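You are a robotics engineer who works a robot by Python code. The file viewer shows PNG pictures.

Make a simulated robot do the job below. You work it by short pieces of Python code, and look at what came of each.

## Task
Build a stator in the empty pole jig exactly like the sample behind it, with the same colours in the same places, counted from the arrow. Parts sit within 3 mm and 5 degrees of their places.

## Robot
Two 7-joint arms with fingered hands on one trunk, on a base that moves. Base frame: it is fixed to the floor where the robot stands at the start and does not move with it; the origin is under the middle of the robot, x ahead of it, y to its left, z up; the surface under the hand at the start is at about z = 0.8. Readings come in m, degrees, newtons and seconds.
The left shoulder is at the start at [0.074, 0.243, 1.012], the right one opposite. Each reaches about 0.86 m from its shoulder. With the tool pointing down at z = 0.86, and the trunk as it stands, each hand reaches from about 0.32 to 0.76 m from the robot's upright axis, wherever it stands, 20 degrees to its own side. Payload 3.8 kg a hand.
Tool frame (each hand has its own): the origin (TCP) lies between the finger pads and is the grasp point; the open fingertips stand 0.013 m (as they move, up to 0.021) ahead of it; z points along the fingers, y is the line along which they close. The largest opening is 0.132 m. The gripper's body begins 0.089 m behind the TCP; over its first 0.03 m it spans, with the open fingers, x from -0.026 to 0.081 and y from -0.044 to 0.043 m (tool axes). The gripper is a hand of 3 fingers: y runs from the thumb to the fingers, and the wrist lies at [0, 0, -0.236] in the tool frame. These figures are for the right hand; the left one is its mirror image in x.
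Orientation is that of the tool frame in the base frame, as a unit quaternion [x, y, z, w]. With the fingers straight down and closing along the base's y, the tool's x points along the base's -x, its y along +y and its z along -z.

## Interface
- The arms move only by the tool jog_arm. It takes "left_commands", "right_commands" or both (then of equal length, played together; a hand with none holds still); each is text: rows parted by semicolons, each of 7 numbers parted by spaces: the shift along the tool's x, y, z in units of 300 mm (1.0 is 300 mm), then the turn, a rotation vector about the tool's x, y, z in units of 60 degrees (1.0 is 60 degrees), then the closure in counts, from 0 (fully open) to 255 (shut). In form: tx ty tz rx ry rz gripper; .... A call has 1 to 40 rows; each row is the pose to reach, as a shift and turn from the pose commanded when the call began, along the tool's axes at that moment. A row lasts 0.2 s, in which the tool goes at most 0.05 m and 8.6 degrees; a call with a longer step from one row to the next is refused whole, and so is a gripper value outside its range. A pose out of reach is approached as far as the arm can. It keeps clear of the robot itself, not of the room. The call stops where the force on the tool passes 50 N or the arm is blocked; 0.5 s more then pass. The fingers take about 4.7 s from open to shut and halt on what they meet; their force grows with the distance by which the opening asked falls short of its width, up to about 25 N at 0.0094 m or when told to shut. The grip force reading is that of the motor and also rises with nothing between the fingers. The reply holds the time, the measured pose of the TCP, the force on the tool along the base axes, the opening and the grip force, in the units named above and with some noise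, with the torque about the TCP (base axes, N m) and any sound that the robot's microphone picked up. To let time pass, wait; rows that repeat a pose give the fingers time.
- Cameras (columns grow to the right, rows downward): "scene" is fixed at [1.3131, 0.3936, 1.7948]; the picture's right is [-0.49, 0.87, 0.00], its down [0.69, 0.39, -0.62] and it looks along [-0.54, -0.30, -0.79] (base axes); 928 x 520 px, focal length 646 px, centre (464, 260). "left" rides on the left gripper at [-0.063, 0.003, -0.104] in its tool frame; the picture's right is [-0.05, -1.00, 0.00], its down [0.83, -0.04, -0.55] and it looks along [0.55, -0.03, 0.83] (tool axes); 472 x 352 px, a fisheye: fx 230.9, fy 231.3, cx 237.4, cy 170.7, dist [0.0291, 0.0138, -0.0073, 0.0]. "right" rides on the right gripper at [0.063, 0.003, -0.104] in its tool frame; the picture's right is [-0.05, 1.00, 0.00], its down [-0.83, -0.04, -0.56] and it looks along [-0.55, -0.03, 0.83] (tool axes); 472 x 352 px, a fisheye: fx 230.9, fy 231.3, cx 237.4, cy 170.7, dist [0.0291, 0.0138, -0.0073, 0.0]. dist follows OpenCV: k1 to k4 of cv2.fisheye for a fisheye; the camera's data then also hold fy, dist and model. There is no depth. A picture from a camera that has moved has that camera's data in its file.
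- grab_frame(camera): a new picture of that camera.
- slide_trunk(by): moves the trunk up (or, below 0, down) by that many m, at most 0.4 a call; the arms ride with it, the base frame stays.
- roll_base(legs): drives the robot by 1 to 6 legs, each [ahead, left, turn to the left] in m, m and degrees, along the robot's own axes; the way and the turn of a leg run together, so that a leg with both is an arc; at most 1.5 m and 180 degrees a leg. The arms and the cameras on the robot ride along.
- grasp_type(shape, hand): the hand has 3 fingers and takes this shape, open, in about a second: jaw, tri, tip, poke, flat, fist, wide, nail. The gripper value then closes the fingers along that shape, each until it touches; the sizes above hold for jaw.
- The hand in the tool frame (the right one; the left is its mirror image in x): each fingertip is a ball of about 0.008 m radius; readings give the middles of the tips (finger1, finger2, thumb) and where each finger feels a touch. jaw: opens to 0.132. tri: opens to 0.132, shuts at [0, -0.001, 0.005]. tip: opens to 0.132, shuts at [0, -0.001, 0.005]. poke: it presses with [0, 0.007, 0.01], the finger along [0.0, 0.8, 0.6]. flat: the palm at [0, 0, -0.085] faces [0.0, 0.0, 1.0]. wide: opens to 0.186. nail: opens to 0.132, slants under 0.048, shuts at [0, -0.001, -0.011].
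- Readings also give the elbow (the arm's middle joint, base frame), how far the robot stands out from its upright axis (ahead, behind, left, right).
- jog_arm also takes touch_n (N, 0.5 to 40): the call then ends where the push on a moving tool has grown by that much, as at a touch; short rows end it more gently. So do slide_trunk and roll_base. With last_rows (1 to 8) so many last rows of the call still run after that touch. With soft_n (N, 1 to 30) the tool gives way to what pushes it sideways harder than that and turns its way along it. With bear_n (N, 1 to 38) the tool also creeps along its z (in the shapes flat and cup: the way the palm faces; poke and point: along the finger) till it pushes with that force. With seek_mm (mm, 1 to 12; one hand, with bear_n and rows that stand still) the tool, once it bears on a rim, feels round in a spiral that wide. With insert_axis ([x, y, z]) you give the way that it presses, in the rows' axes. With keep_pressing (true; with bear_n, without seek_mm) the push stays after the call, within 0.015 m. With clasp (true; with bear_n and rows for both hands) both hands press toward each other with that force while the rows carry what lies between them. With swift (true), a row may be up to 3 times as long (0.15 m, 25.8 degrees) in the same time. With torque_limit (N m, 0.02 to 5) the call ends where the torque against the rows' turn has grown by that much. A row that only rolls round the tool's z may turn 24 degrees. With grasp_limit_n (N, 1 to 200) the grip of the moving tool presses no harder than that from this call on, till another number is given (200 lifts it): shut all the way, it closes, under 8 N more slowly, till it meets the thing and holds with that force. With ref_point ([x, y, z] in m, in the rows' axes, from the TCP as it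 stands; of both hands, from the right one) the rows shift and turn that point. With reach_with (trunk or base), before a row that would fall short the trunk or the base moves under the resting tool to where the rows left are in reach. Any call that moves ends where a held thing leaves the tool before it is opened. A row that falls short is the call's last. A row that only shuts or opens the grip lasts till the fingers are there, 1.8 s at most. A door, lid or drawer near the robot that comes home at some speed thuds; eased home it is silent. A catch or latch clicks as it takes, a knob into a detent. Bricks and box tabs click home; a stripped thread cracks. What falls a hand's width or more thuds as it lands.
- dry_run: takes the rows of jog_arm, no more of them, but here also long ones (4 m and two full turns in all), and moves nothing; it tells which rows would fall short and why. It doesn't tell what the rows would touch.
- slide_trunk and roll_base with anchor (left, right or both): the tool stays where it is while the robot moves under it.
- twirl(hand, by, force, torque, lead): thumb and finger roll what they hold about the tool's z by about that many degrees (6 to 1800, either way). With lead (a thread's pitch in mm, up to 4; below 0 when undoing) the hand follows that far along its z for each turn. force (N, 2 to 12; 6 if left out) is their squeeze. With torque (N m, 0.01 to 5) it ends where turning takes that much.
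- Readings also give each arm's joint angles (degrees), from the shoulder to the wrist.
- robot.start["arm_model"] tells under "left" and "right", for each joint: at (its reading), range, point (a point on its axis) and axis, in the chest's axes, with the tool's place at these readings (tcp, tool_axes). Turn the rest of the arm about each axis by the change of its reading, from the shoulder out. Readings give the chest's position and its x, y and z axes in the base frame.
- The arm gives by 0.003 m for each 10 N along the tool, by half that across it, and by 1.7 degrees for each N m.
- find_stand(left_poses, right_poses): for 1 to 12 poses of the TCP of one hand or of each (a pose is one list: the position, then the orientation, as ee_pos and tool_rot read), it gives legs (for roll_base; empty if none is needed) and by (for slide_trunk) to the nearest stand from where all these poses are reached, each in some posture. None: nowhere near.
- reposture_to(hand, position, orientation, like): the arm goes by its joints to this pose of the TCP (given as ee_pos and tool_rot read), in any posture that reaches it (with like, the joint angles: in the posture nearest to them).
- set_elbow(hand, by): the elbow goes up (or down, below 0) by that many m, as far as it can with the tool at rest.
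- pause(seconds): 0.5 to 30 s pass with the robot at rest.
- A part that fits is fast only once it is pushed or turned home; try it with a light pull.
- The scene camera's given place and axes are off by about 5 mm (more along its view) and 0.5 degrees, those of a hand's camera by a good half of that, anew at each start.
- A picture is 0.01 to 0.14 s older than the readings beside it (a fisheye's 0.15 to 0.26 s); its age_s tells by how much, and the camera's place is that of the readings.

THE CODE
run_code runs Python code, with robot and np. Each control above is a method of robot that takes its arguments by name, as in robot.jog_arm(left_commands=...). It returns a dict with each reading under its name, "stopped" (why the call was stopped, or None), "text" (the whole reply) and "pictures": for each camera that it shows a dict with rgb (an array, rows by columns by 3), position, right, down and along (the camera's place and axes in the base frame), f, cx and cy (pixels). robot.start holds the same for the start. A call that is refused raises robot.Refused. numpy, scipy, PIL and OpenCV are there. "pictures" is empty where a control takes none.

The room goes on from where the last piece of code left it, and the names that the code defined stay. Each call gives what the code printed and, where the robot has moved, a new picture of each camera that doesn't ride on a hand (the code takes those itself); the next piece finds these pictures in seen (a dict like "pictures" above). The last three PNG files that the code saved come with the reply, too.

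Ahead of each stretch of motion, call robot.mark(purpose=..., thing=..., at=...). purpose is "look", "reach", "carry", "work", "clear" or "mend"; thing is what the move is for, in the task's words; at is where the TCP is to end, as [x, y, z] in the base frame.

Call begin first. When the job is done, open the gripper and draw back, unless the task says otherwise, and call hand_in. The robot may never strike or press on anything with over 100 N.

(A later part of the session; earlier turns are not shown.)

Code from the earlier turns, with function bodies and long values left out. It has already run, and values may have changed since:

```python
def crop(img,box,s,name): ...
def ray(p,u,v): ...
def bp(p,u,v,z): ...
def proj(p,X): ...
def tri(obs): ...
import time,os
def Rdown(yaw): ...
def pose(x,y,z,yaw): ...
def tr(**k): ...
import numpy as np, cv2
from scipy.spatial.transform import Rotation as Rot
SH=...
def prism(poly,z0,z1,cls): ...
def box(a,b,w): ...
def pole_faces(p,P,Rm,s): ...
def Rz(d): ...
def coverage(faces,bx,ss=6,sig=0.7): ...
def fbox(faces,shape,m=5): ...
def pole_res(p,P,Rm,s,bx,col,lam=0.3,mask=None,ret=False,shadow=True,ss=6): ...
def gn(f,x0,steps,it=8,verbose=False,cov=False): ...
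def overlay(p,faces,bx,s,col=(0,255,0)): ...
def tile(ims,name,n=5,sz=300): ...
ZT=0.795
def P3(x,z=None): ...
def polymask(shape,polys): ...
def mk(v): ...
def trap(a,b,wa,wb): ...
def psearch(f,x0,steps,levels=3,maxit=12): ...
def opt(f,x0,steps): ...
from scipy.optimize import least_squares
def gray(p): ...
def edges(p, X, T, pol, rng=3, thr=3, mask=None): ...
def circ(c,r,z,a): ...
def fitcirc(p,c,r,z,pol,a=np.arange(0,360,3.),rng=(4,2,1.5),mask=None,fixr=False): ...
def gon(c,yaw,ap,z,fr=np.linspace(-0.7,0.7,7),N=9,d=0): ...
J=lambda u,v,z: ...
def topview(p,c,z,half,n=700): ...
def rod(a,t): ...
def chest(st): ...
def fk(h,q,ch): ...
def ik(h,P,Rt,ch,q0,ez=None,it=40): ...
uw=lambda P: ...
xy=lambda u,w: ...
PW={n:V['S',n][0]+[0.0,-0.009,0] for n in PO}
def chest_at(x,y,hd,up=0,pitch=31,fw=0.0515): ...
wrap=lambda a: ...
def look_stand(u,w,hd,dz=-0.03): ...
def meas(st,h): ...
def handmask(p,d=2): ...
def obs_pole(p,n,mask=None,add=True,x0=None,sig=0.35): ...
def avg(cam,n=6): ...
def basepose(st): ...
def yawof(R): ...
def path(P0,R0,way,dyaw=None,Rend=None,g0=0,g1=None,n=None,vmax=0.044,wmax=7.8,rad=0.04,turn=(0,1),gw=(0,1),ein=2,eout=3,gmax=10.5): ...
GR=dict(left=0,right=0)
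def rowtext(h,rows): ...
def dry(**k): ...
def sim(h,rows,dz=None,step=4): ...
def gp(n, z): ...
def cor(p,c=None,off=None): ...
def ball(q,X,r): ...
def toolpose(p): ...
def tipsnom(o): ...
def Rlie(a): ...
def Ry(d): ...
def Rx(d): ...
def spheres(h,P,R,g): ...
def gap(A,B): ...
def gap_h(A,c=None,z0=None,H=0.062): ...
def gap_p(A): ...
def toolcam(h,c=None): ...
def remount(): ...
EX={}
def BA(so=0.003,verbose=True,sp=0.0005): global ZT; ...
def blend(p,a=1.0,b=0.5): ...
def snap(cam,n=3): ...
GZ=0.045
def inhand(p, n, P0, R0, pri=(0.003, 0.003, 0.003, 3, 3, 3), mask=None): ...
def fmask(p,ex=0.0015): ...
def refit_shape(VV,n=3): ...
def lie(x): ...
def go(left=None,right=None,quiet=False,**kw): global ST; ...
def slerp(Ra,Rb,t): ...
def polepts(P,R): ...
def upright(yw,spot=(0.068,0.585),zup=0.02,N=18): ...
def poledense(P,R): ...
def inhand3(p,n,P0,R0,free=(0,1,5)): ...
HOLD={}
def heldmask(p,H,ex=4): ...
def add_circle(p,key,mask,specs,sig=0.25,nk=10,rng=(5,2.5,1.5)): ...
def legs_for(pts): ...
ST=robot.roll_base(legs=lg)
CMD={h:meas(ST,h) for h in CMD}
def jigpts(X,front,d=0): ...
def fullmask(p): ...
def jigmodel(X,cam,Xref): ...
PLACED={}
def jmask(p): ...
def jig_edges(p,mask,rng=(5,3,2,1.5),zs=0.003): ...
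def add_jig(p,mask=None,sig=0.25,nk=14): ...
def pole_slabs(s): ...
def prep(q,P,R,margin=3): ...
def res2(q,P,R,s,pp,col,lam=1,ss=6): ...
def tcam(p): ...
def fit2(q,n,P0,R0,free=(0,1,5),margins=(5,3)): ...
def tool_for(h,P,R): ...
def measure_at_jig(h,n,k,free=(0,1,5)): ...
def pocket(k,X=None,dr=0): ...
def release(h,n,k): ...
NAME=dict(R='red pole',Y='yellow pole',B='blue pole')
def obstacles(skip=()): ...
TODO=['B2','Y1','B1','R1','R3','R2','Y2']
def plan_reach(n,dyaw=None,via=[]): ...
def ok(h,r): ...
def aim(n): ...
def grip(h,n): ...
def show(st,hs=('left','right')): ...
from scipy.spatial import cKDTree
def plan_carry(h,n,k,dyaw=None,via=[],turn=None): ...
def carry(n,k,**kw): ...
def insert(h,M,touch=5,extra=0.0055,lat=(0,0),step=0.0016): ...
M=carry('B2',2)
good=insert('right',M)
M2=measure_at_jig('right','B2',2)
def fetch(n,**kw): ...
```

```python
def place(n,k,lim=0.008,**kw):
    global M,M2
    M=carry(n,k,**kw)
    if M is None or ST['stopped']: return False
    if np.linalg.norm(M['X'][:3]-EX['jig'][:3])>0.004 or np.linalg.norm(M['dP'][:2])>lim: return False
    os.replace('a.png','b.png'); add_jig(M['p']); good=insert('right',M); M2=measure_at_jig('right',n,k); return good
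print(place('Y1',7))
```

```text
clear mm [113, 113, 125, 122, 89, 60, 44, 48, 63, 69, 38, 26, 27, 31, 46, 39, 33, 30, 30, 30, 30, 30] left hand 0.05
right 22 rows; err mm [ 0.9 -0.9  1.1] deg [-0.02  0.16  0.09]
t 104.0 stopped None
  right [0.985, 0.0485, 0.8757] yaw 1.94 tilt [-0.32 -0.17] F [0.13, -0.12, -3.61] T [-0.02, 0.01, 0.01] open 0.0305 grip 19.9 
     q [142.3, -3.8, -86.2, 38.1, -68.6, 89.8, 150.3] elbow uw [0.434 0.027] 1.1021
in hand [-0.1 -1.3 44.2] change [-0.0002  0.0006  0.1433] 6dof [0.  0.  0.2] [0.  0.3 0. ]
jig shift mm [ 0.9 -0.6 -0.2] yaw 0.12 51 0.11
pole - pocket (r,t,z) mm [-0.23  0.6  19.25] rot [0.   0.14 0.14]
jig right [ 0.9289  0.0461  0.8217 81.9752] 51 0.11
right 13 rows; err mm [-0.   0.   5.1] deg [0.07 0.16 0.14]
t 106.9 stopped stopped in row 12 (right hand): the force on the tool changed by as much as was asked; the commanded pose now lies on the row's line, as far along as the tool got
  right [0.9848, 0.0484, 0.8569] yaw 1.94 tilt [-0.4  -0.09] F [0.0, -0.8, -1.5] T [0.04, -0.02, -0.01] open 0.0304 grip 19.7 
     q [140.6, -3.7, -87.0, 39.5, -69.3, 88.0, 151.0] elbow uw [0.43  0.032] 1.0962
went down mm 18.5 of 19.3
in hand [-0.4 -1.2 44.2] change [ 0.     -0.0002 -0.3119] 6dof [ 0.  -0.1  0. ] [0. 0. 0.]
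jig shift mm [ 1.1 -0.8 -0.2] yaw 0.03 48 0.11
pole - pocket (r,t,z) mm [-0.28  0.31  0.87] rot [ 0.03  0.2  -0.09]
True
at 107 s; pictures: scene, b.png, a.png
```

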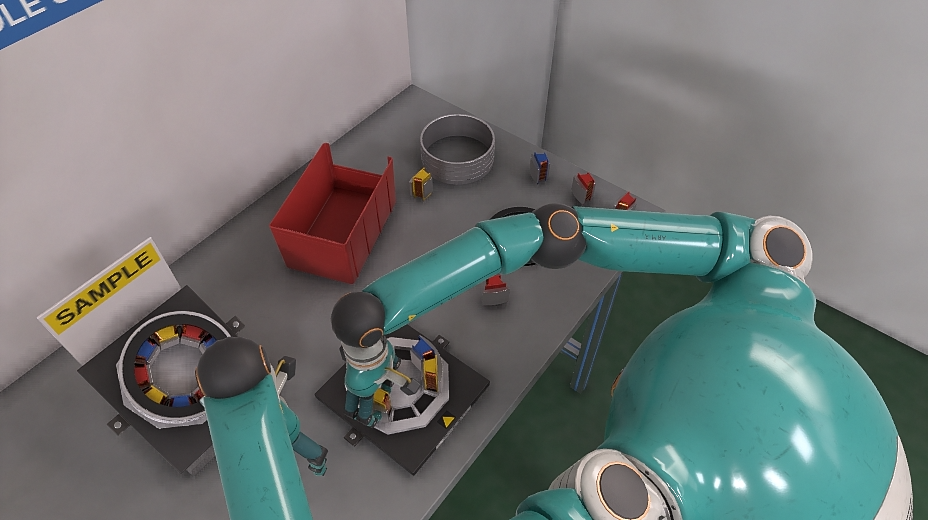

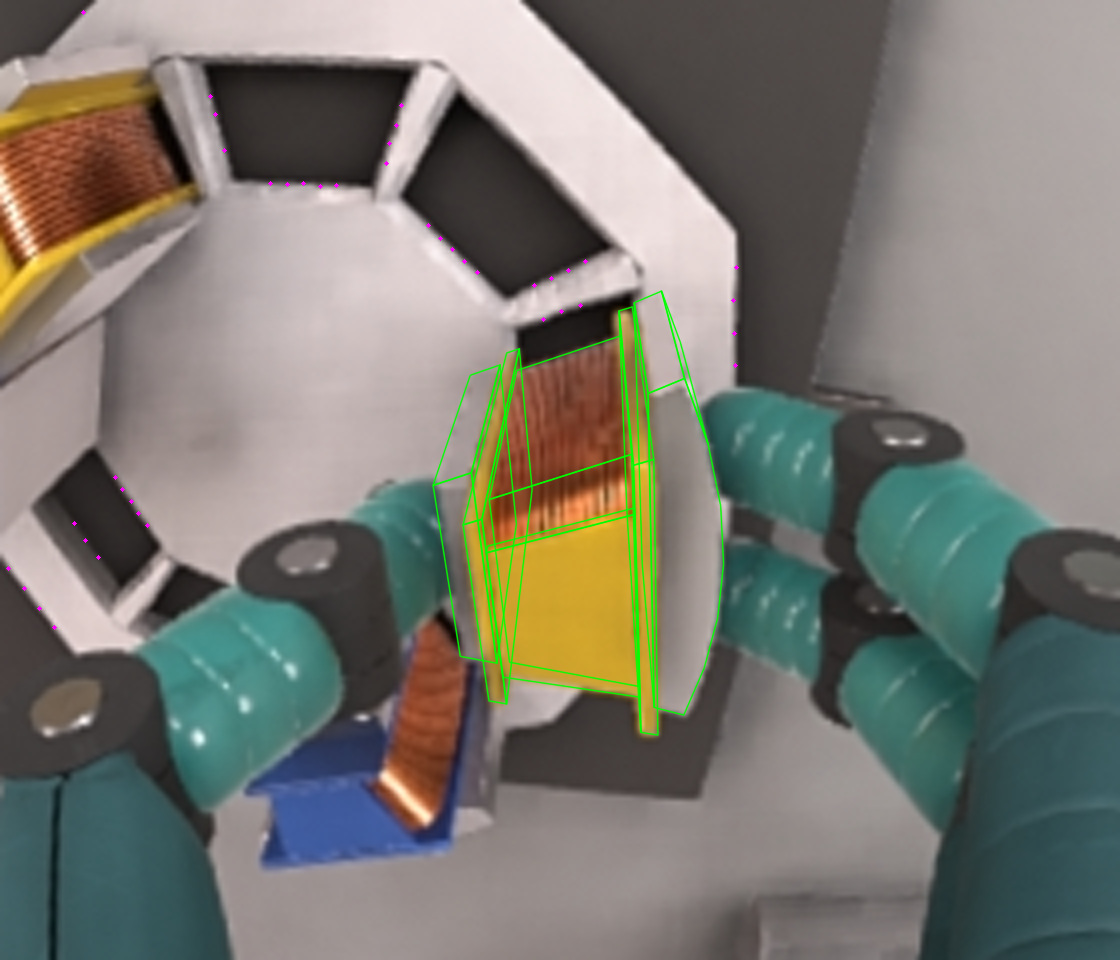

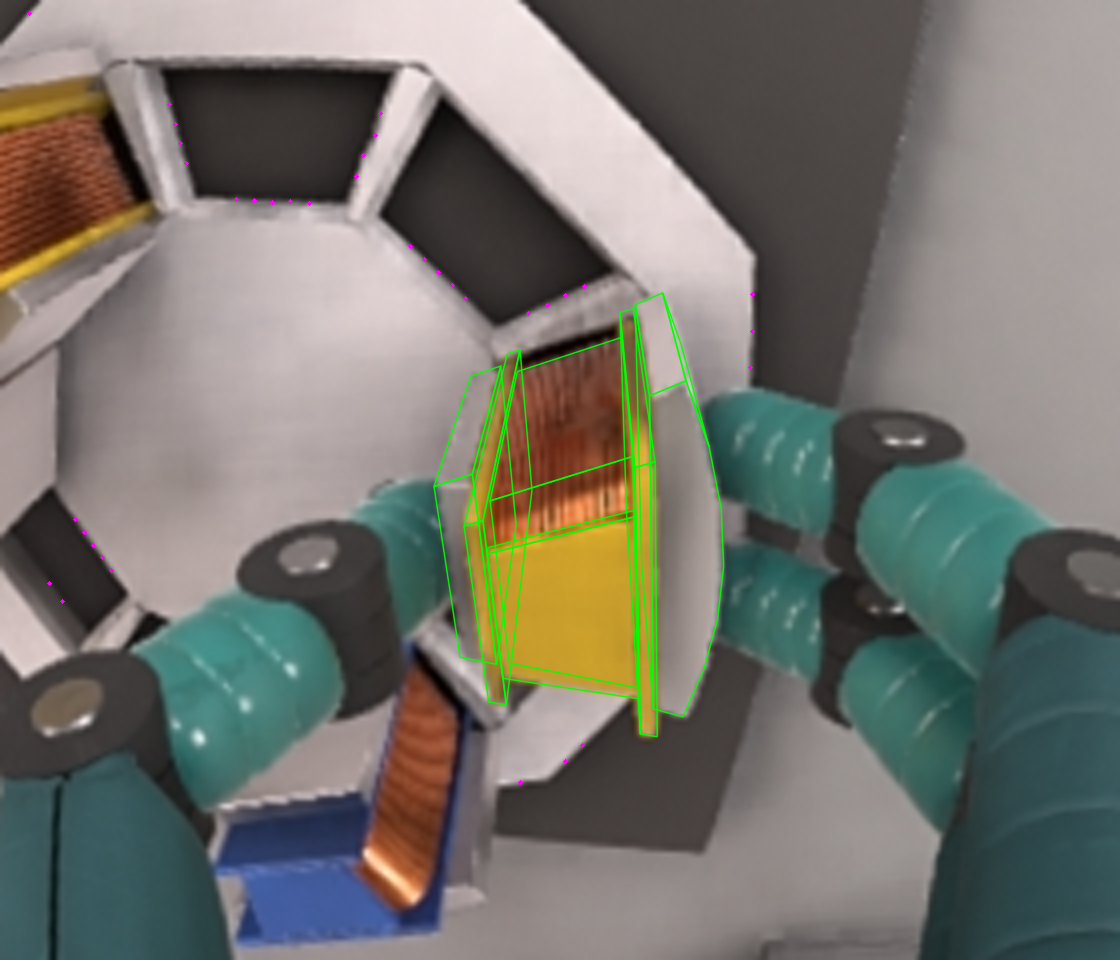

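```python
def plan_reach(n,dyaw=None,via=[],turn=None):
    h='right'; P0=CMD[h][0]; hov=gp(n,ZT+0.088); Rt=Rdown(PW[n][2]); up=np.r_[P0[:2],0.922]
    L=np.linalg.norm(hov-up)+0.09
    r=path(*CMD[h],[up]+via+[hov+[0,0,0.03],hov],Rend=Rt,dyaw=dyaw,g0=162,g1=148,gw=(0,0.5),turn=turn or (0.045/L,0.95),rad=[0.028]+[0.06]*len(via)+[0.04],ein=2,eout=3,vmax=0.042)+[(hov,Rt,148)]*2
    O=obstacles(); print('clear mm',[round(gap(spheres(h,*a),O)*1000) for a in r]); return r
release('right','Y1',7)
r=plan_reach('B1',turn=(0.55,1)); print(ok('right',r)); sim('right',r,step=2)
```

```text
released 0.0487 [0.0, 1.1, 0.2]
clear mm [7, 21, 36, 36, 39, 35, 44, 68, 62, 58, 57, 77, 104, 108, 78, 54, 46, 44, 32, 25, 25, 25]
True
0 [142.  -4. -86.  37. -69.  90. 150.] 0.0 tcp [0.703 0.155] 0.87 el [0.434 0.027] 1.099
2 [145.   3. -84.  44. -67.  93. 151.] 0.0 tcp [0.678 0.16 ] 0.922 el [0.407 0.038] 1.132
4 [143.  20. -85.  67. -68.  90. 156.] 0.0001 tcp [0.598 0.173] 0.921 el [0.317 0.076] 1.148
6 [140.  34. -85.  81. -68.  89. 155.] 0.0 tcp [0.519 0.187] 0.921 el [0.239 0.087] 1.153
8 [138.  46. -86.  90. -69.  89. 151.] 0.0 tcp [0.44  0.201] 0.92 el [0.167 0.081] 1.153
10 [136.  58. -87.  94. -70.  90. 147.] 0.0 tcp [0.36  0.215] 0.919 el [0.104 0.062] 1.149
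12 [135.  68. -88.  95. -71.  90. 149.] 0.0 tcp [0.281 0.228] 0.919 el [0.054 0.035] 1.145
14 [133.  76. -90.  92. -72.  91. 150.] 0.0 tcp [0.202 0.242] 0.918 el [0.017 0.008] 1.14
16 [132.  82. -92.  85. -73.  92. 150.] 0.0 tcp [0.122 0.256] 0.917 el [-0.006 -0.014] 1.134
18 [129.  83. -93.  82. -73.  90. 151.] 0.0 tcp [0.084 0.262] 0.897 el [-0.014 -0.02 ] 1.125
20 [128.  83. -93.  82. -74.  89. 153.] 0.0 tcp [0.084 0.262] 0.887 el [-0.015 -0.02 ] 1.122
21 [128.  83. -93.  82. -74.  89. 153.] 0.0 tcp [0.084 0.262] 0.887 el [-0.015 -0.02 ] 1.122
at 108 s; pictures: scene
```

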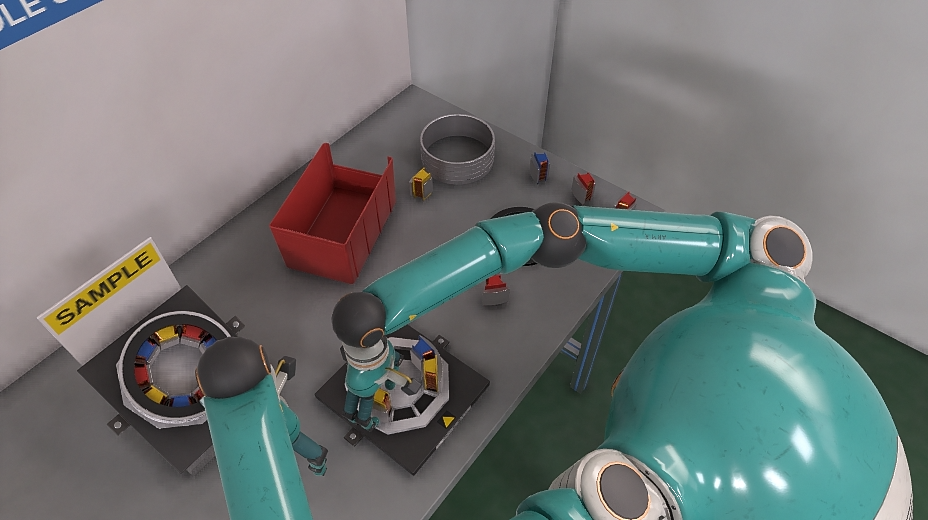

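```python
if fetch('B1',turn=(0.55,1)):
    r=plan_carry('right','B1',8,turn=(0.04,0.7)); print(ok('right',r)); sim('right',r)
```

```text
clear mm [7, 21, 36, 36, 39, 35, 44, 68, 62, 58, 57, 77, 104, 108, 78, 54, 46, 44, 32, 25, 25, 25]
right 22 rows; err mm [ 0.1  1.4 -1. ] deg [-0.06 -0.15 -0.02]
t 112.6 stopped None
  right [0.3561, 0.0345, 0.8861] yaw 313.69 tilt [ 0.15 -0.06] F [-0.09, 0.02, -0.12] T [-0.01, 0.03, 0.01] open 0.0549 grip 0.0 
     q [127.5, 84.0, -92.4, 83.0, -73.9, 88.7, 152.9] elbow uw [-0.018 -0.023] 1.1185
B1 seen [  0.3532   0.0336 313.7425] vs map [-0.0013 -0.001   0.0306] err 47 free z [-0.1 -1.1 -2.4] cmd-meas [ 0.2 -1.6  0.1]
open 0.0314 F [-0.4, 0.2, 0.5] in hand [-0.1 -1.7 43.7] 55 6dof [0.  0.2 0.2] [-0.1  0.6 -0.1]
clear mm [54, 59, 68, 80, 97, 120, 145, 116, 83, 54, 39, 39, 50, 56, 30, 28, 28, 31, 21, 11, 7, 6, 6, 6, 6] left hand 0.083
True
0 [124.  83. -93.  83. -75.  85. 153.] 0.0 tcp [0.083 0.264] 0.857 el [-0.017 -0.017] 1.11
4 [133.  80. -88.  89. -72.  95. 143.] 0.0 tcp [0.162 0.244] 0.938 el [ 0.003 -0.007] 1.139
8 [136.  65. -84.  98. -69.  93. 139.] 0.0 tcp [0.317 0.205] 0.94 el [0.067 0.041] 1.151
12 [139.  43. -80.  92. -69.  92. 127.] 0.0 tcp [0.471 0.165] 0.942 el [0.185 0.083] 1.157
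16 [144.  17. -79.  70. -68.  93. 123.] 0.0 tcp [0.626 0.126] 0.944 el [0.334 0.068] 1.155
20 [142.   5. -82.  59. -71.  89. 122.] 0.0 tcp [0.683 0.116] 0.891 el [0.391 0.052] 1.123
24 [141.   5. -83.  60. -72.  87. 123.] 0.0 tcp [0.683 0.117] 0.874 el [0.391 0.055] 1.114
at 115 s; pictures: scene, b.png, c.png
```

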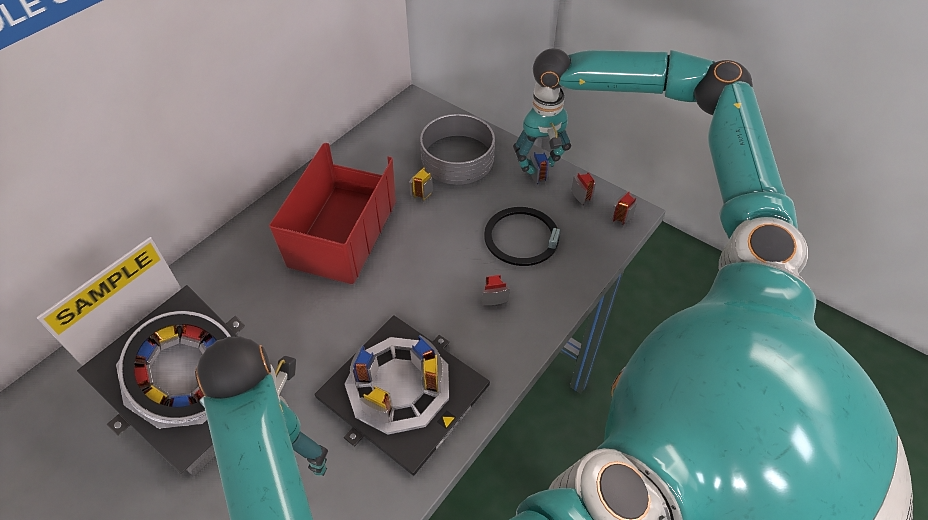

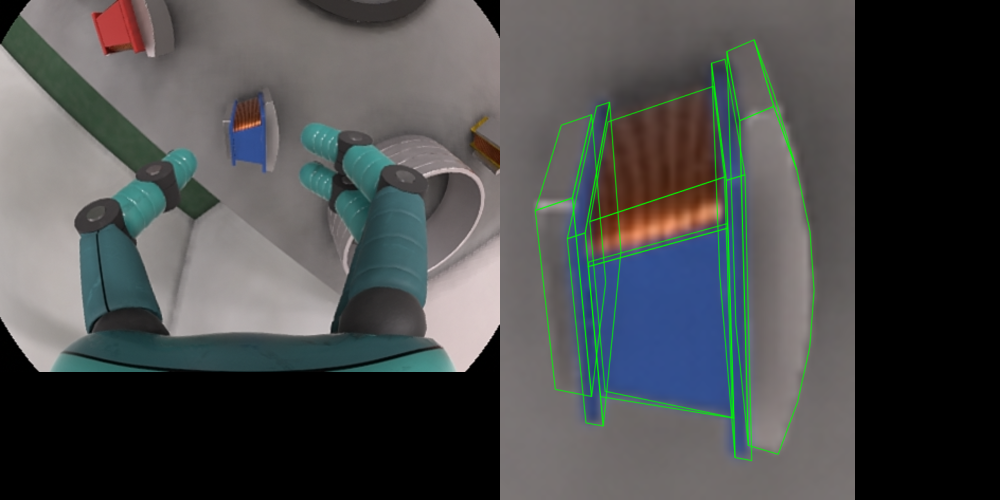

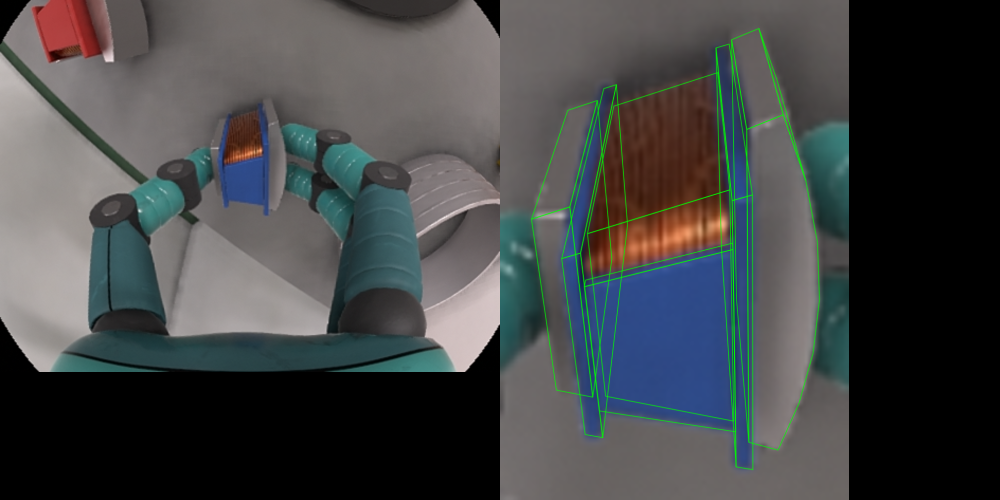

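```python
MS=[(M,7,dict(PLACED))]
print(place('B1',8,turn=(0.04,0.7)))
def ring_fit(p,X0,ks=None,mask=None,zs=0.003,ret=False):
    # the placed poles' coloured caps as landmarks
    q=cor(p); ks=list(PLACED) if ks is None else ks
    m=fmask(p) if mask is None else mask
    if mask is None and HOLD.get(p['cam']) is not None: m=m*heldmask(p,HOLD[p['cam']],3)
    s=SH; a=s['r2']+s['tf']; b=s['r1']-s['tf']; Pm=[];Tm=[];Cc=[]
    for k in ks:
        P,R=pocket(k,X0); c=R.T@(q['position']-P); L=[]
        if c[0]<s['r1']-0.004: L+=[((s['r1'],t*0.017),(0,1)) for t in np.linspace(-1,1,7)]
        if c[0]>s['r2']+0.004: L+=[((s['r2'],t*0.011),(0,-1)) for t in np.linspace(-1,1,5)]
        for a_,t in L: Pm.append(P+R@[a_[0],a_[1],s['H']]); Tm.append(Pm[-1]+R@[t[0]*1e-3,t[1]*1e-3,0]); Cc.append(k%3)
        if c[0]>s['r1']+0.02: 
            for t in np.linspace(-1,1,5): Pm.append(P+R@[s['r1'],t*0.016,s['H']]); Tm.append(Pm[-1]+R@[0,1e-3,0]); Cc.append(3+k%3)
        if c[0]<s['r2']-0.02:
            for t in np.linspace(-1,1,5): Pm.append(P+R@[s['r2'],t*0.010,s['H']]); Tm.append(Pm[-1]+R@[0,-1e-3,0]); Cc.append(3+k%3)
        for sg in (1,-1):
            for r in np.linspace(-0.005,0.005,4):
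                sl=s['tp']/b; Pm.append(P+R@[r,sg*(s['wp']+sl*r),s['H']]); Tm.append(Pm[-1]+R@[-sg*1e-3,-sl*1e-3,0]); Cc.append(k%3)
    Pm,Tm,Cc=np.array(Pm),np.array(Tm),np.array(Cc); I=p['rgb'].astype(float); r_,g_,b_=I[...,0],I[...,1],I[...,2]
    chans=[r_-2*g_+b_,g_-b_,b_-r_,r_,g_,b_]; y=np.zeros(4)
    mv=lambda Z,y:(Z-X0[:3])@Rz(y[3]).T+X0[:3]+y[:3]
    for g in (6,3,2,1.5):
        e=np.zeros((len(Pm),2)); n=e.copy(); okk=np.zeros(len(Pm),bool)
        for c in set(Cc):
            i=Cc==c; qq=dict(q); qq['g']=chans[c]; e[i],n[i],okk[i]=edges(qq,mv(Pm[i],y),mv(Tm[i],y),-1,g,thr=6,mask=m)
        f=lambda y:((proj(q,mv(Pm,y))-e)*n).sum(1)[okk]
        o=least_squares(lambda y:np.r_[f(y),y/[0.02,0.02,zs,0.3]],y,loss='cauchy',f_scale=0.3*g,x_scale=[1e-3,1e-3,1e-3,0.5]); y=o.x
    X=X0.copy(); X[:4]+=y
    return (X,okk.sum(),round(float(np.median(np.abs(f(y)))),2))+((e[okk],) if ret else ())
for m_ in (M,M2):
    X,nn,r=ring_fit(m_['p'],EX['jig']); print('ring vs jig fit',((X-m_['X'])[:3]*1000).round(2),(X-m_['X'])[3].round(2),nn,r)
```

```text
clear mm [54, 59, 68, 80, 97, 120, 145, 116, 83, 54, 39, 39, 50, 56, 30, 28, 28, 31, 21, 11, 7, 6, 6, 6, 6] left hand 0.083
right 25 rows; err mm [-0.4 -1.3  0.7] deg [ 0.06 -0.14 -0.19]
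t 120.0 stopped None
  right [0.9693, 0.0883, 0.8748] yaw 42.20 tilt [0.2  0.16] F [-0.34, 0.29, -3.32] T [0.01, 0.02, -0.01] open 0.0299 grip 20.3 
     q [140.9, 5.3, -83.2, 59.7, -71.0, 87.2, 122.3] elbow uw [0.391 0.053] 1.1136
in hand [ 0.3 -1.8 43.7] change [-0.0001  0.0004 -0.466 ] 6dof [-0.   0.2  0.3] [0.3 0.2 0.2]
jig shift mm [0.3 1.1 0.3] yaw -0.07 54 0.08
pole - pocket (r,t,z) mm [ 1.54  3.16 18.66] rot [-0.04 -0.15 -0.53]
jig right [ 0.9283  0.0478  0.8221 81.7932] 54 0.08
right 14 rows; err mm [1.6 0.  5.2] deg [ 0.09 -0.22 -0.21]
t 123.5 stopped stopped in row 14 (right hand): the force on the tool changed by as much as was asked; the commanded pose now lies on the row's line, as far along as the tool got
  right [0.972, 0.0856, 0.8569] yaw 42.46 tilt [0.35 0.22] F [0.0, -0.2, -1.4] T [-0.01, -0.01, 0.0] open 0.0299 grip 19.6 
     q [139.3, 4.5, -84.2, 59.3, -72.0, 85.7, 122.0] elbow uw [0.391 0.056] 1.1054
went down mm 17.7 of 18.7
in hand [-0.1 -1.9 43.7] change [-0.     -0.0003 -0.1945] 6dof [-0.1  0.5  0.8] [ 0.2  0.5 -0.1]
jig shift mm [1.4 0.7 0.3] yaw 0.08 54 0.12
pole - pocket (r,t,z) mm [0.79 0.05 0.33] rot [-0.08 -0.27 -0.69]
True
ring vs jig fit [-0.19 -0.    0.49] 0.41 39 0.39
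ring vs jig fit [-0.47  0.49  1.3 ] 0.4 49 0.31
at 123 s; pictures: scene, b.png, a.png
```

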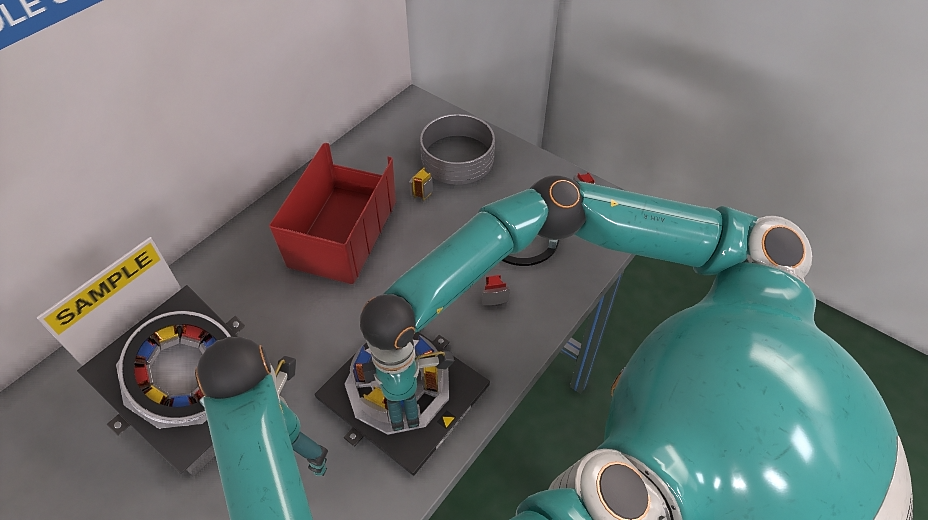

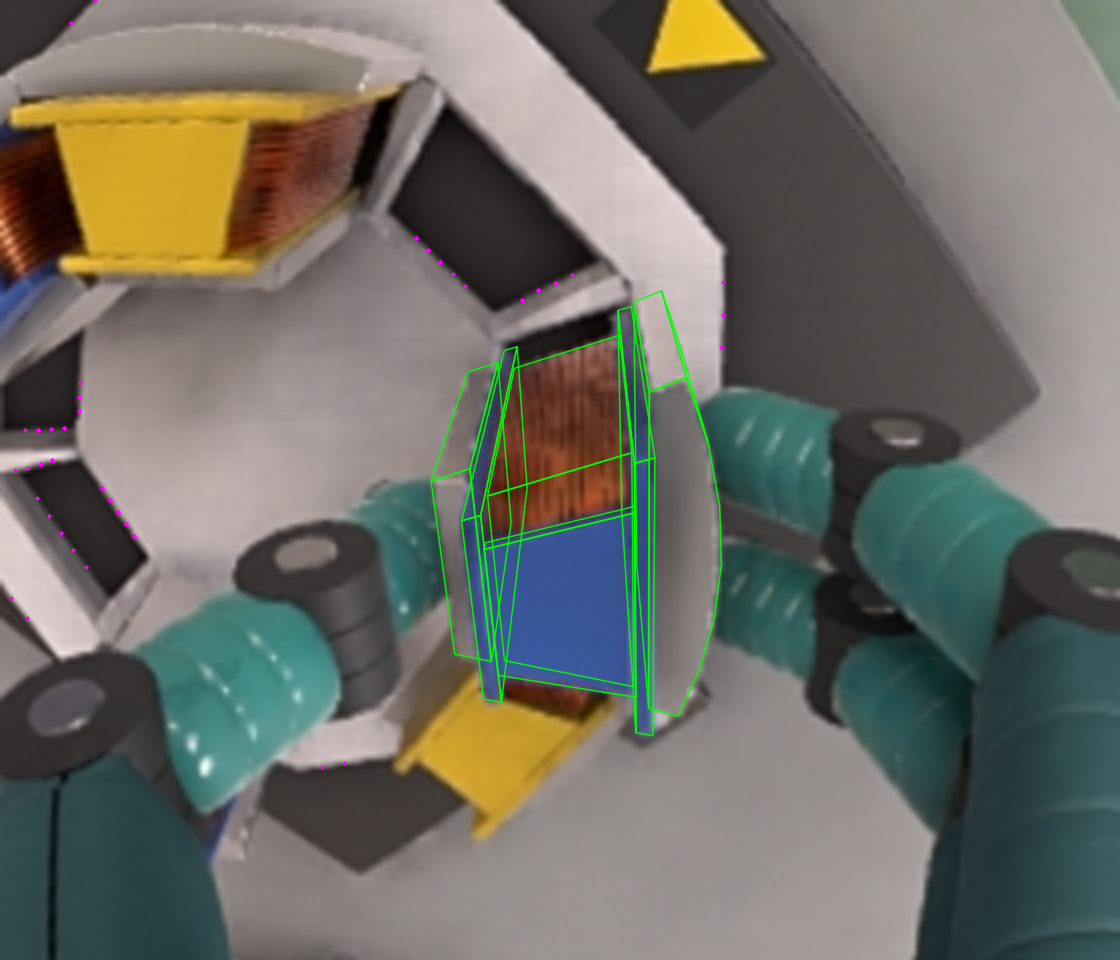

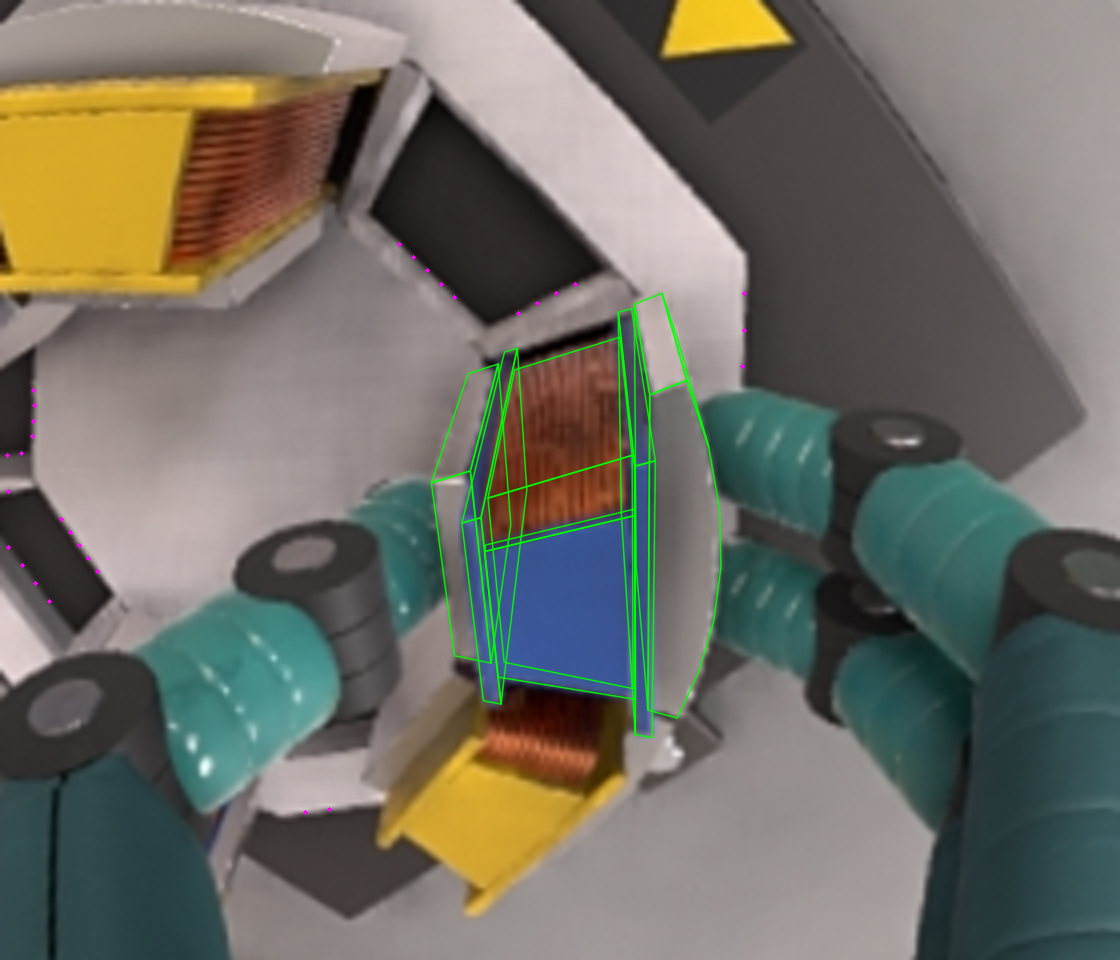

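```python
def release(h,n,k,Mm=None):
    robot.mark(purpose='clear',thing=NAME[n[0]],at=(CMD[h][0]+[0,0,0.05]).tolist())
    P,R=CMD[h]; rows=[]
    if Mm is not None:
        dr=(Mm['Rk'].T@Mm['dP'])[0]
        if dr<-0.0005: P=P+Mm['Rk'][:,0]*max(dr,-0.0012); rows=[(P,R,215)]*2
    go(**{h:rows+[(P,R,162)]},quiet=True); PLACED[k]=n; HOLD[h]=None; print('released',ST[h+'_opening'],ST[h+'_contact_force'])
release('right','B1',8,M2)
r=plan_reach('R1',turn=(0.3,1)); print(ok('right',r)); sim('right',r,step=2)
def each_pole(p,ks=None):
    X=jig_edges(p,jmask(p),rng=(6,3,2,1.5))[0]; out={}
    for k in (PLACED if ks is None else ks):
        try:
            Y,nn,r=ring_fit(p,X,ks=[k],zs=1e-5)
            if nn>=10: print('  pocket',k,(pocket(k)[1].T@(Y-X)[:3]*1000).round(2)[:2],nn,r)
        except Exception as e: pass
each_pole(snap('right'))
```

```text
released 0.0479 [0.5, 0.3, -0.2]
clear mm [7, 20, 37, 36, 36, 46, 62, 48, 48, 48, 52, 77, 108, 80, 53, 45, 43, 32, 25, 25, 25]
True
0 [140.   5. -83.  58. -71.  87. 121.] 0.0 tcp [0.685 0.121] 0.87 el [0.392 0.054] 1.111
2 [144.  11. -81.  64. -69.  91. 122.] 0.0 tcp [0.657 0.123] 0.922 el [0.364 0.06 ] 1.142
4 [141.  27. -81.  84. -69.  89. 126.] 0.0 tcp [0.574 0.127] 0.921 el [0.277 0.084] 1.15
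6 [139.  41. -81.  98. -69.  88. 132.] 0.0 tcp [0.491 0.132] 0.92 el [0.195 0.085] 1.154
8 [137.  56. -83. 108. -68.  88. 141.] 0.0 tcp [0.408 0.137] 0.92 el [0.117 0.065] 1.156
10 [136.  69. -84. 114. -68.  88. 147.] 0.0 tcp [0.326 0.141] 0.919 el [0.048 0.028] 1.152
12 [135.  82. -86. 116. -69.  90. 149.] 0.0 tcp [0.243 0.146] 0.918 el [-0.006 -0.02 ] 1.145
14 [133.  93. -88. 113. -71.  92. 149.] 0.0 tcp [0.16  0.151] 0.918 el [-0.043 -0.069] 1.136
16 [132. 100. -90. 108. -72.  93. 149.] 0.0 tcp [0.088 0.155] 0.913 el [-0.061 -0.103] 1.128
18 [129. 101. -92. 109. -74.  89. 152.] 0.0002 tcp [0.078 0.155] 0.887 el [-0.064 -0.108] 1.122
20 [129. 101. -92. 109. -74.  89. 152.] 0.0 tcp [0.078 0.155] 0.887 el [-0.064 -0.107] 1.122
  pocket 1 [0.09 1.06] 13 0.26
numpy/_core/fromnumeric.py:3860: RuntimeWarning: Mean of empty slice.
  return _methods._mean(a, axis=axis, dtype=dtype,
numpy/_core/_methods.py:144: RuntimeWarning: invalid value encountered in scalar divide
  ret = ret.dtype.type(ret / rcount)
  pocket 2 [ 0.36 -0.33] 11 0.03
  pocket 7 [ 0.49 -0.52] 20 0.14
  pocket 8 [0.18 0.61] 19 0.27
at 125 s; pictures: scene
```

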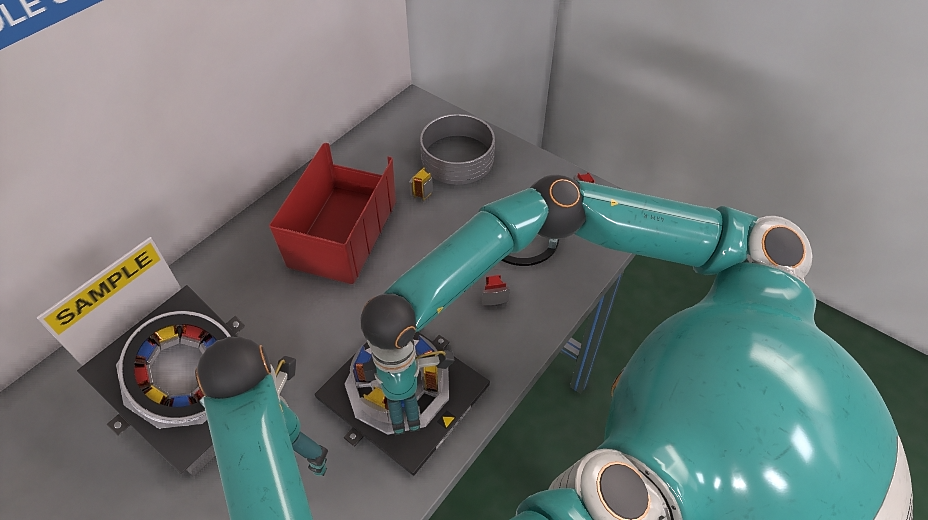

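```python
import warnings; warnings.filterwarnings('ignore')
if fetch('R1',turn=(0.3,1)):
    M=carry('R1',0,turn=(0.04,0.85))
    if M:
        X,nn,r=ring_fit(M['p'],EX['jig']); print('ring vs jig fit (r,t,z)',(M['Rk'].T@(X-M['X'])[:3]*1000).round(2),(X-M['X'])[3].round(2),nn,r); each_pole(M['p'])
```

```text
clear mm [7, 20, 37, 36, 36, 46, 62, 48, 48, 48, 52, 77, 108, 80, 53, 45, 43, 32, 25, 25, 25]
right 21 rows; err mm [-1.  -1.1  0.4] deg [-0.1   0.2   0.39]
t 129.3 stopped None
  right [0.3645, 0.1387, 0.8875] yaw 323.64 tilt [-0.2 -0.1] F [0.09, 0.05, -0.46] T [-0.01, -0.01, 0.0] open 0.0557 grip 0.1 
     q [126.4, 101.4, -88.4, 108.9, -74.6, 89.2, 151.9] elbow uw [-0.066 -0.108] 1.1206
R1 seen [  0.3636   0.1415 322.7781] vs map [-0.0003  0.0005 -0.4779] err 46 free z [-0.1 -1.7 -3.2] cmd-meas [ 0.  -0.  -0.6]
open 0.0313 F [-0.8, 0.6, 0.3] in hand [-0.1 -1.6 46.2] 47 6dof [-0.2 -1.  -1.5] [ 0.3  0.9 -0.1]
clear mm [56, 58, 65, 73, 81, 100, 128, 113, 78, 49, 36, 37, 49, 71, 60, 36, 26, 26, 17, 11, 10, 8, 7, 7, 7] left hand 0.124
right 25 rows; err mm [-1.1 -4.3  0.7] deg [-0.03  0.35  0.2 ]
t 136.7 stopped None
  right [0.9362, 0.1095, 0.8773] yaw 82.78 tilt [-0.12 -0.11] F [-0.05, 0.03, -3.43] T [0.0, -0.01, 0.02] open 0.0305 grip 20.2 
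     q [138.4, 12.9, -80.1, 74.5, -74.0, 87.8, 89.4] elbow uw [0.35  0.075] 1.1164
in hand [-0.2 -1.6 46.2] change [ 0.     -0.0001 -0.3618] 6dof [ 0.  -0.1 -0.1] [-0.  0.  0.]
jig shift mm [ 0.3 -0.2  0.3] yaw -0.09 39 0.09
pole - pocket (r,t,z) mm [ 7.52  0.39 19.02] rot [ 0.29  0.04 -0.11]
ring vs jig fit (r,t,z) [0.48 0.33 1.07] 0.46 71 0.41
  pocket 1 [0.21 0.55] 18 0.25
  pocket 5 [ 1.84 -0.62] 14 0.09
  pocket 2 [-0.12  0.15] 13 0.2
  pocket 7 [0.81 0.55] 16 0.1
  pocket 8 [ 0.93 -0.15] 13 0.16
at 137 s; pictures: scene, b.png, c.png, a.png
```

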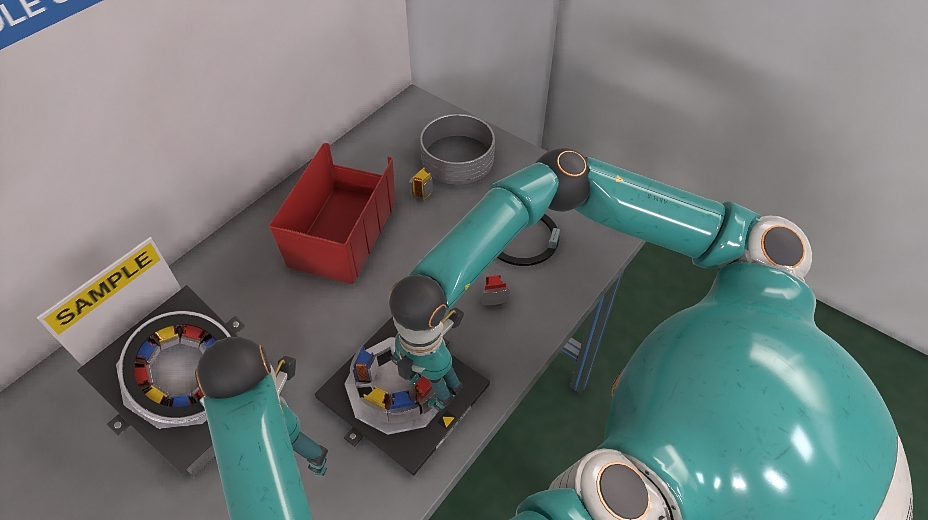

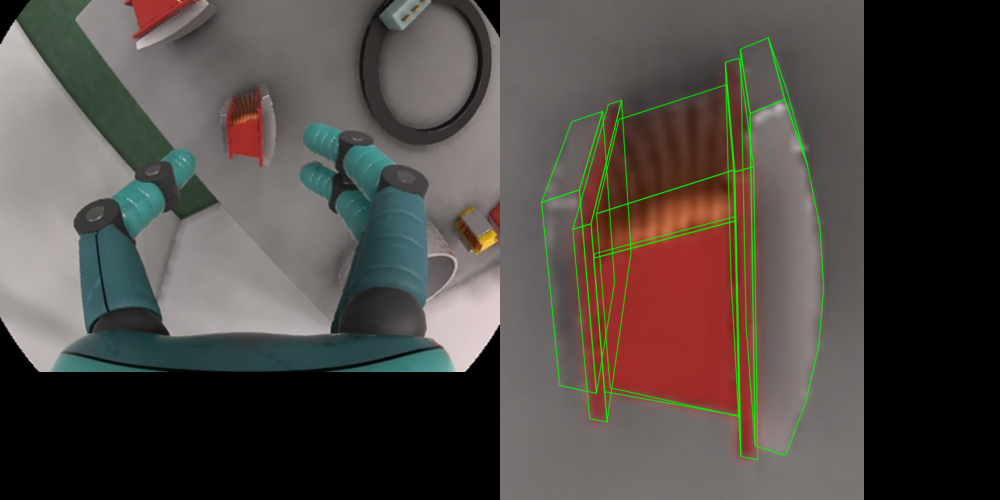

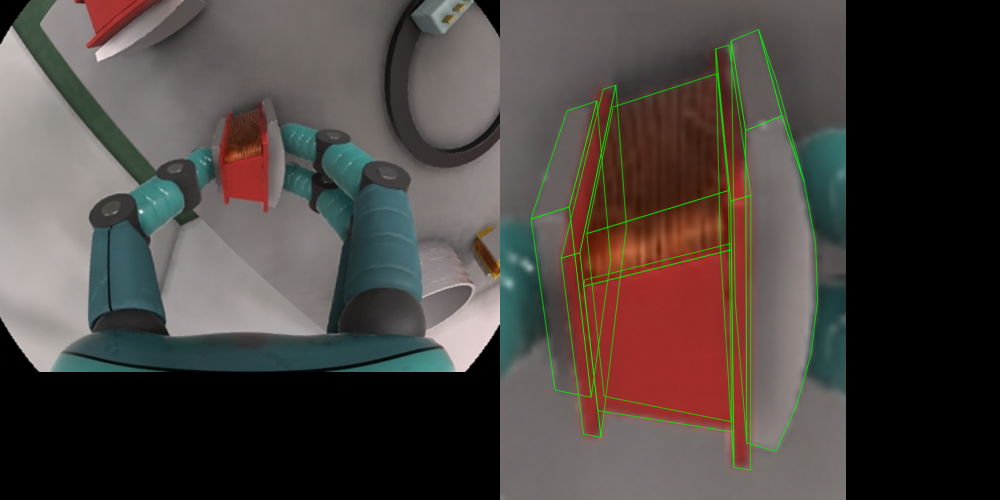

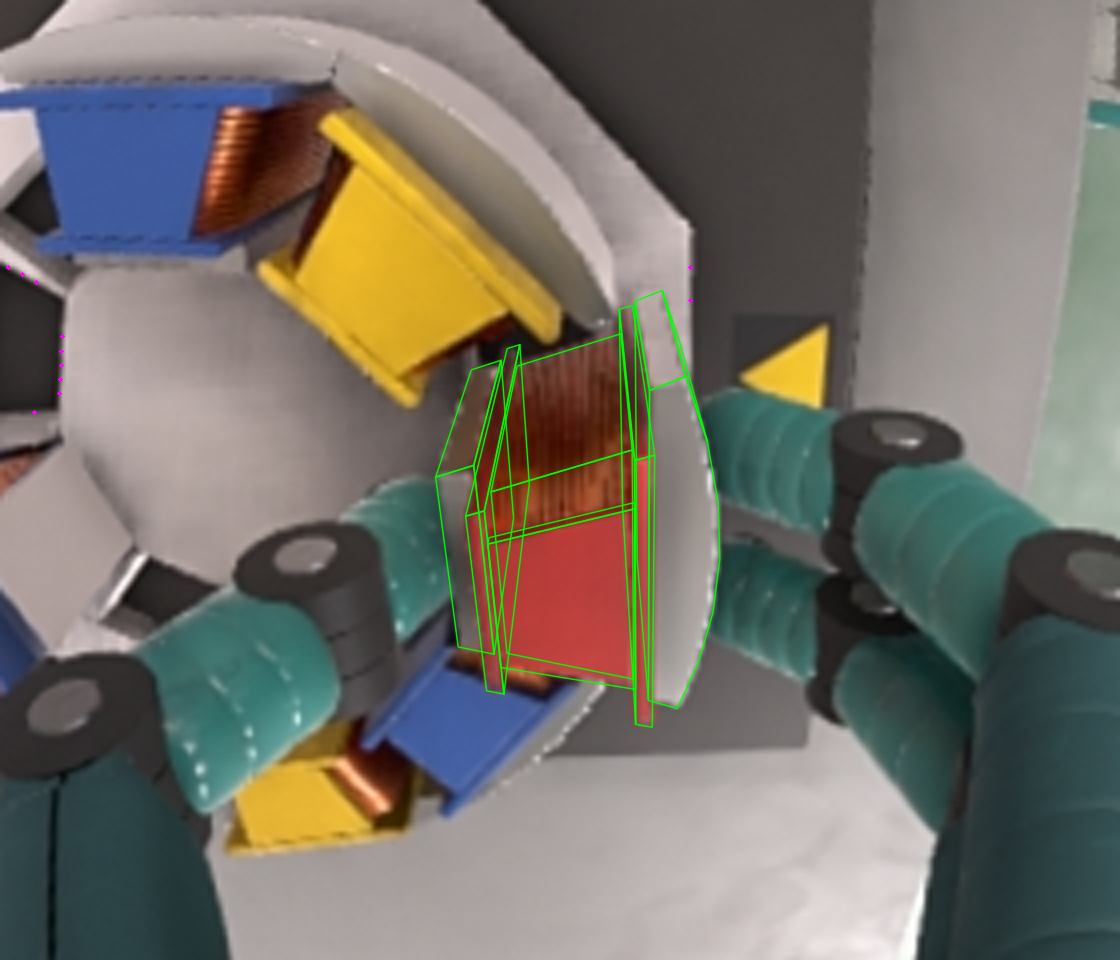

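```python
import re,json
def sync(h,verbose=True):
    out=[]
    for s in ('5 0 0','-5 0 0','0 5 0','0 -5 0'):
        t=robot.dry_run(**{h+'_commands':s+' 0 0 0 %d'%GR[h]})['text']
        out.append(np.mean(json.loads(re.search(h+r' fingertips.*?: (\[\[.*\]\])',t).group(1)),0))
    x=(out[0]-out[1])/3; y=(out[2]-out[3])/3; U,_,Vt=np.linalg.svd(np.column_stack([x,y,np.cross(x,y)])); R=U@Vt
    P=np.mean(out,0)-R@np.mean(ST[h+'_fingertips'],0)
    if verbose: print('sync: vs mine',((P-CMD[h][0])*1000).round(1),np.degrees(Rot.from_matrix(R@CMD[h][1].T).as_rotvec()).round(2),'vs reading',((P-meas(ST,h)[0])*1000).round(1),np.degrees(Rot.from_matrix(R@meas(ST,h)[1].T).as_rotvec()).round(2))
    return P,R
sync('right'); sync('left')
good=insert('right',M); M2=measure_at_jig('right','R1',0); print(good); sync('right')
```

```text
sync: vs mine [ 1.1  0.4 -0.3] [ 0.08 -0.35 -0.3 ] vs reading [ 1.1  0.4 -0.3] [ 0.08 -0.35 -0.3 ]
sync: vs mine [ 0.4 -0.7 -0.8] [ 0.03 -0.12  0.13] vs reading [ 0.3 -0.6 -0.8] [ 0.03 -0.12  0.14]
right 14 rows; err mm [1.7 1.5 4.8] deg [ 0.11 -0.12 -0.08]
t 139.9 stopped stopped in row 14 (right hand): the force on the tool changed by as much as was asked; the commanded pose now lies on the row's line, as far along as the tool got
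  right [0.9372, 0.1035, 0.859] yaw 82.78 tilt [0. 0.] F [0.3, -1.1, -1.0] T [0.0, -0.01, -0.01] open 0.0305 grip 20.0 
     q [136.8, 12.3, -81.3, 73.6, -75.3, 86.5, 88.5] elbow uw [0.351 0.075] 1.1068
went down mm 18.3 of 19.0
in hand [-1.3 -1.5 46.2] change [ 0.0001 -0.0011  0.1369] 6dof [ 0.1 -1.9 -2.3] [-4.5 -0.6 -0.6]
jig shift mm [ 1.7  0.4 -0. ] yaw -0.18 39 0.09
pole - pocket (r,t,z) mm [ 0.41 -1.01  1.21] rot [ 0.25 -0.08  0.11]
True
sync: vs mine [-0.4 -1.  -0.2] [-0.03 -0.24 -0.22] vs reading [-0.4 -1.  -0.2] [-0.03 -0.24 -0.22]
at 140 s; pictures: scene, a.png
```

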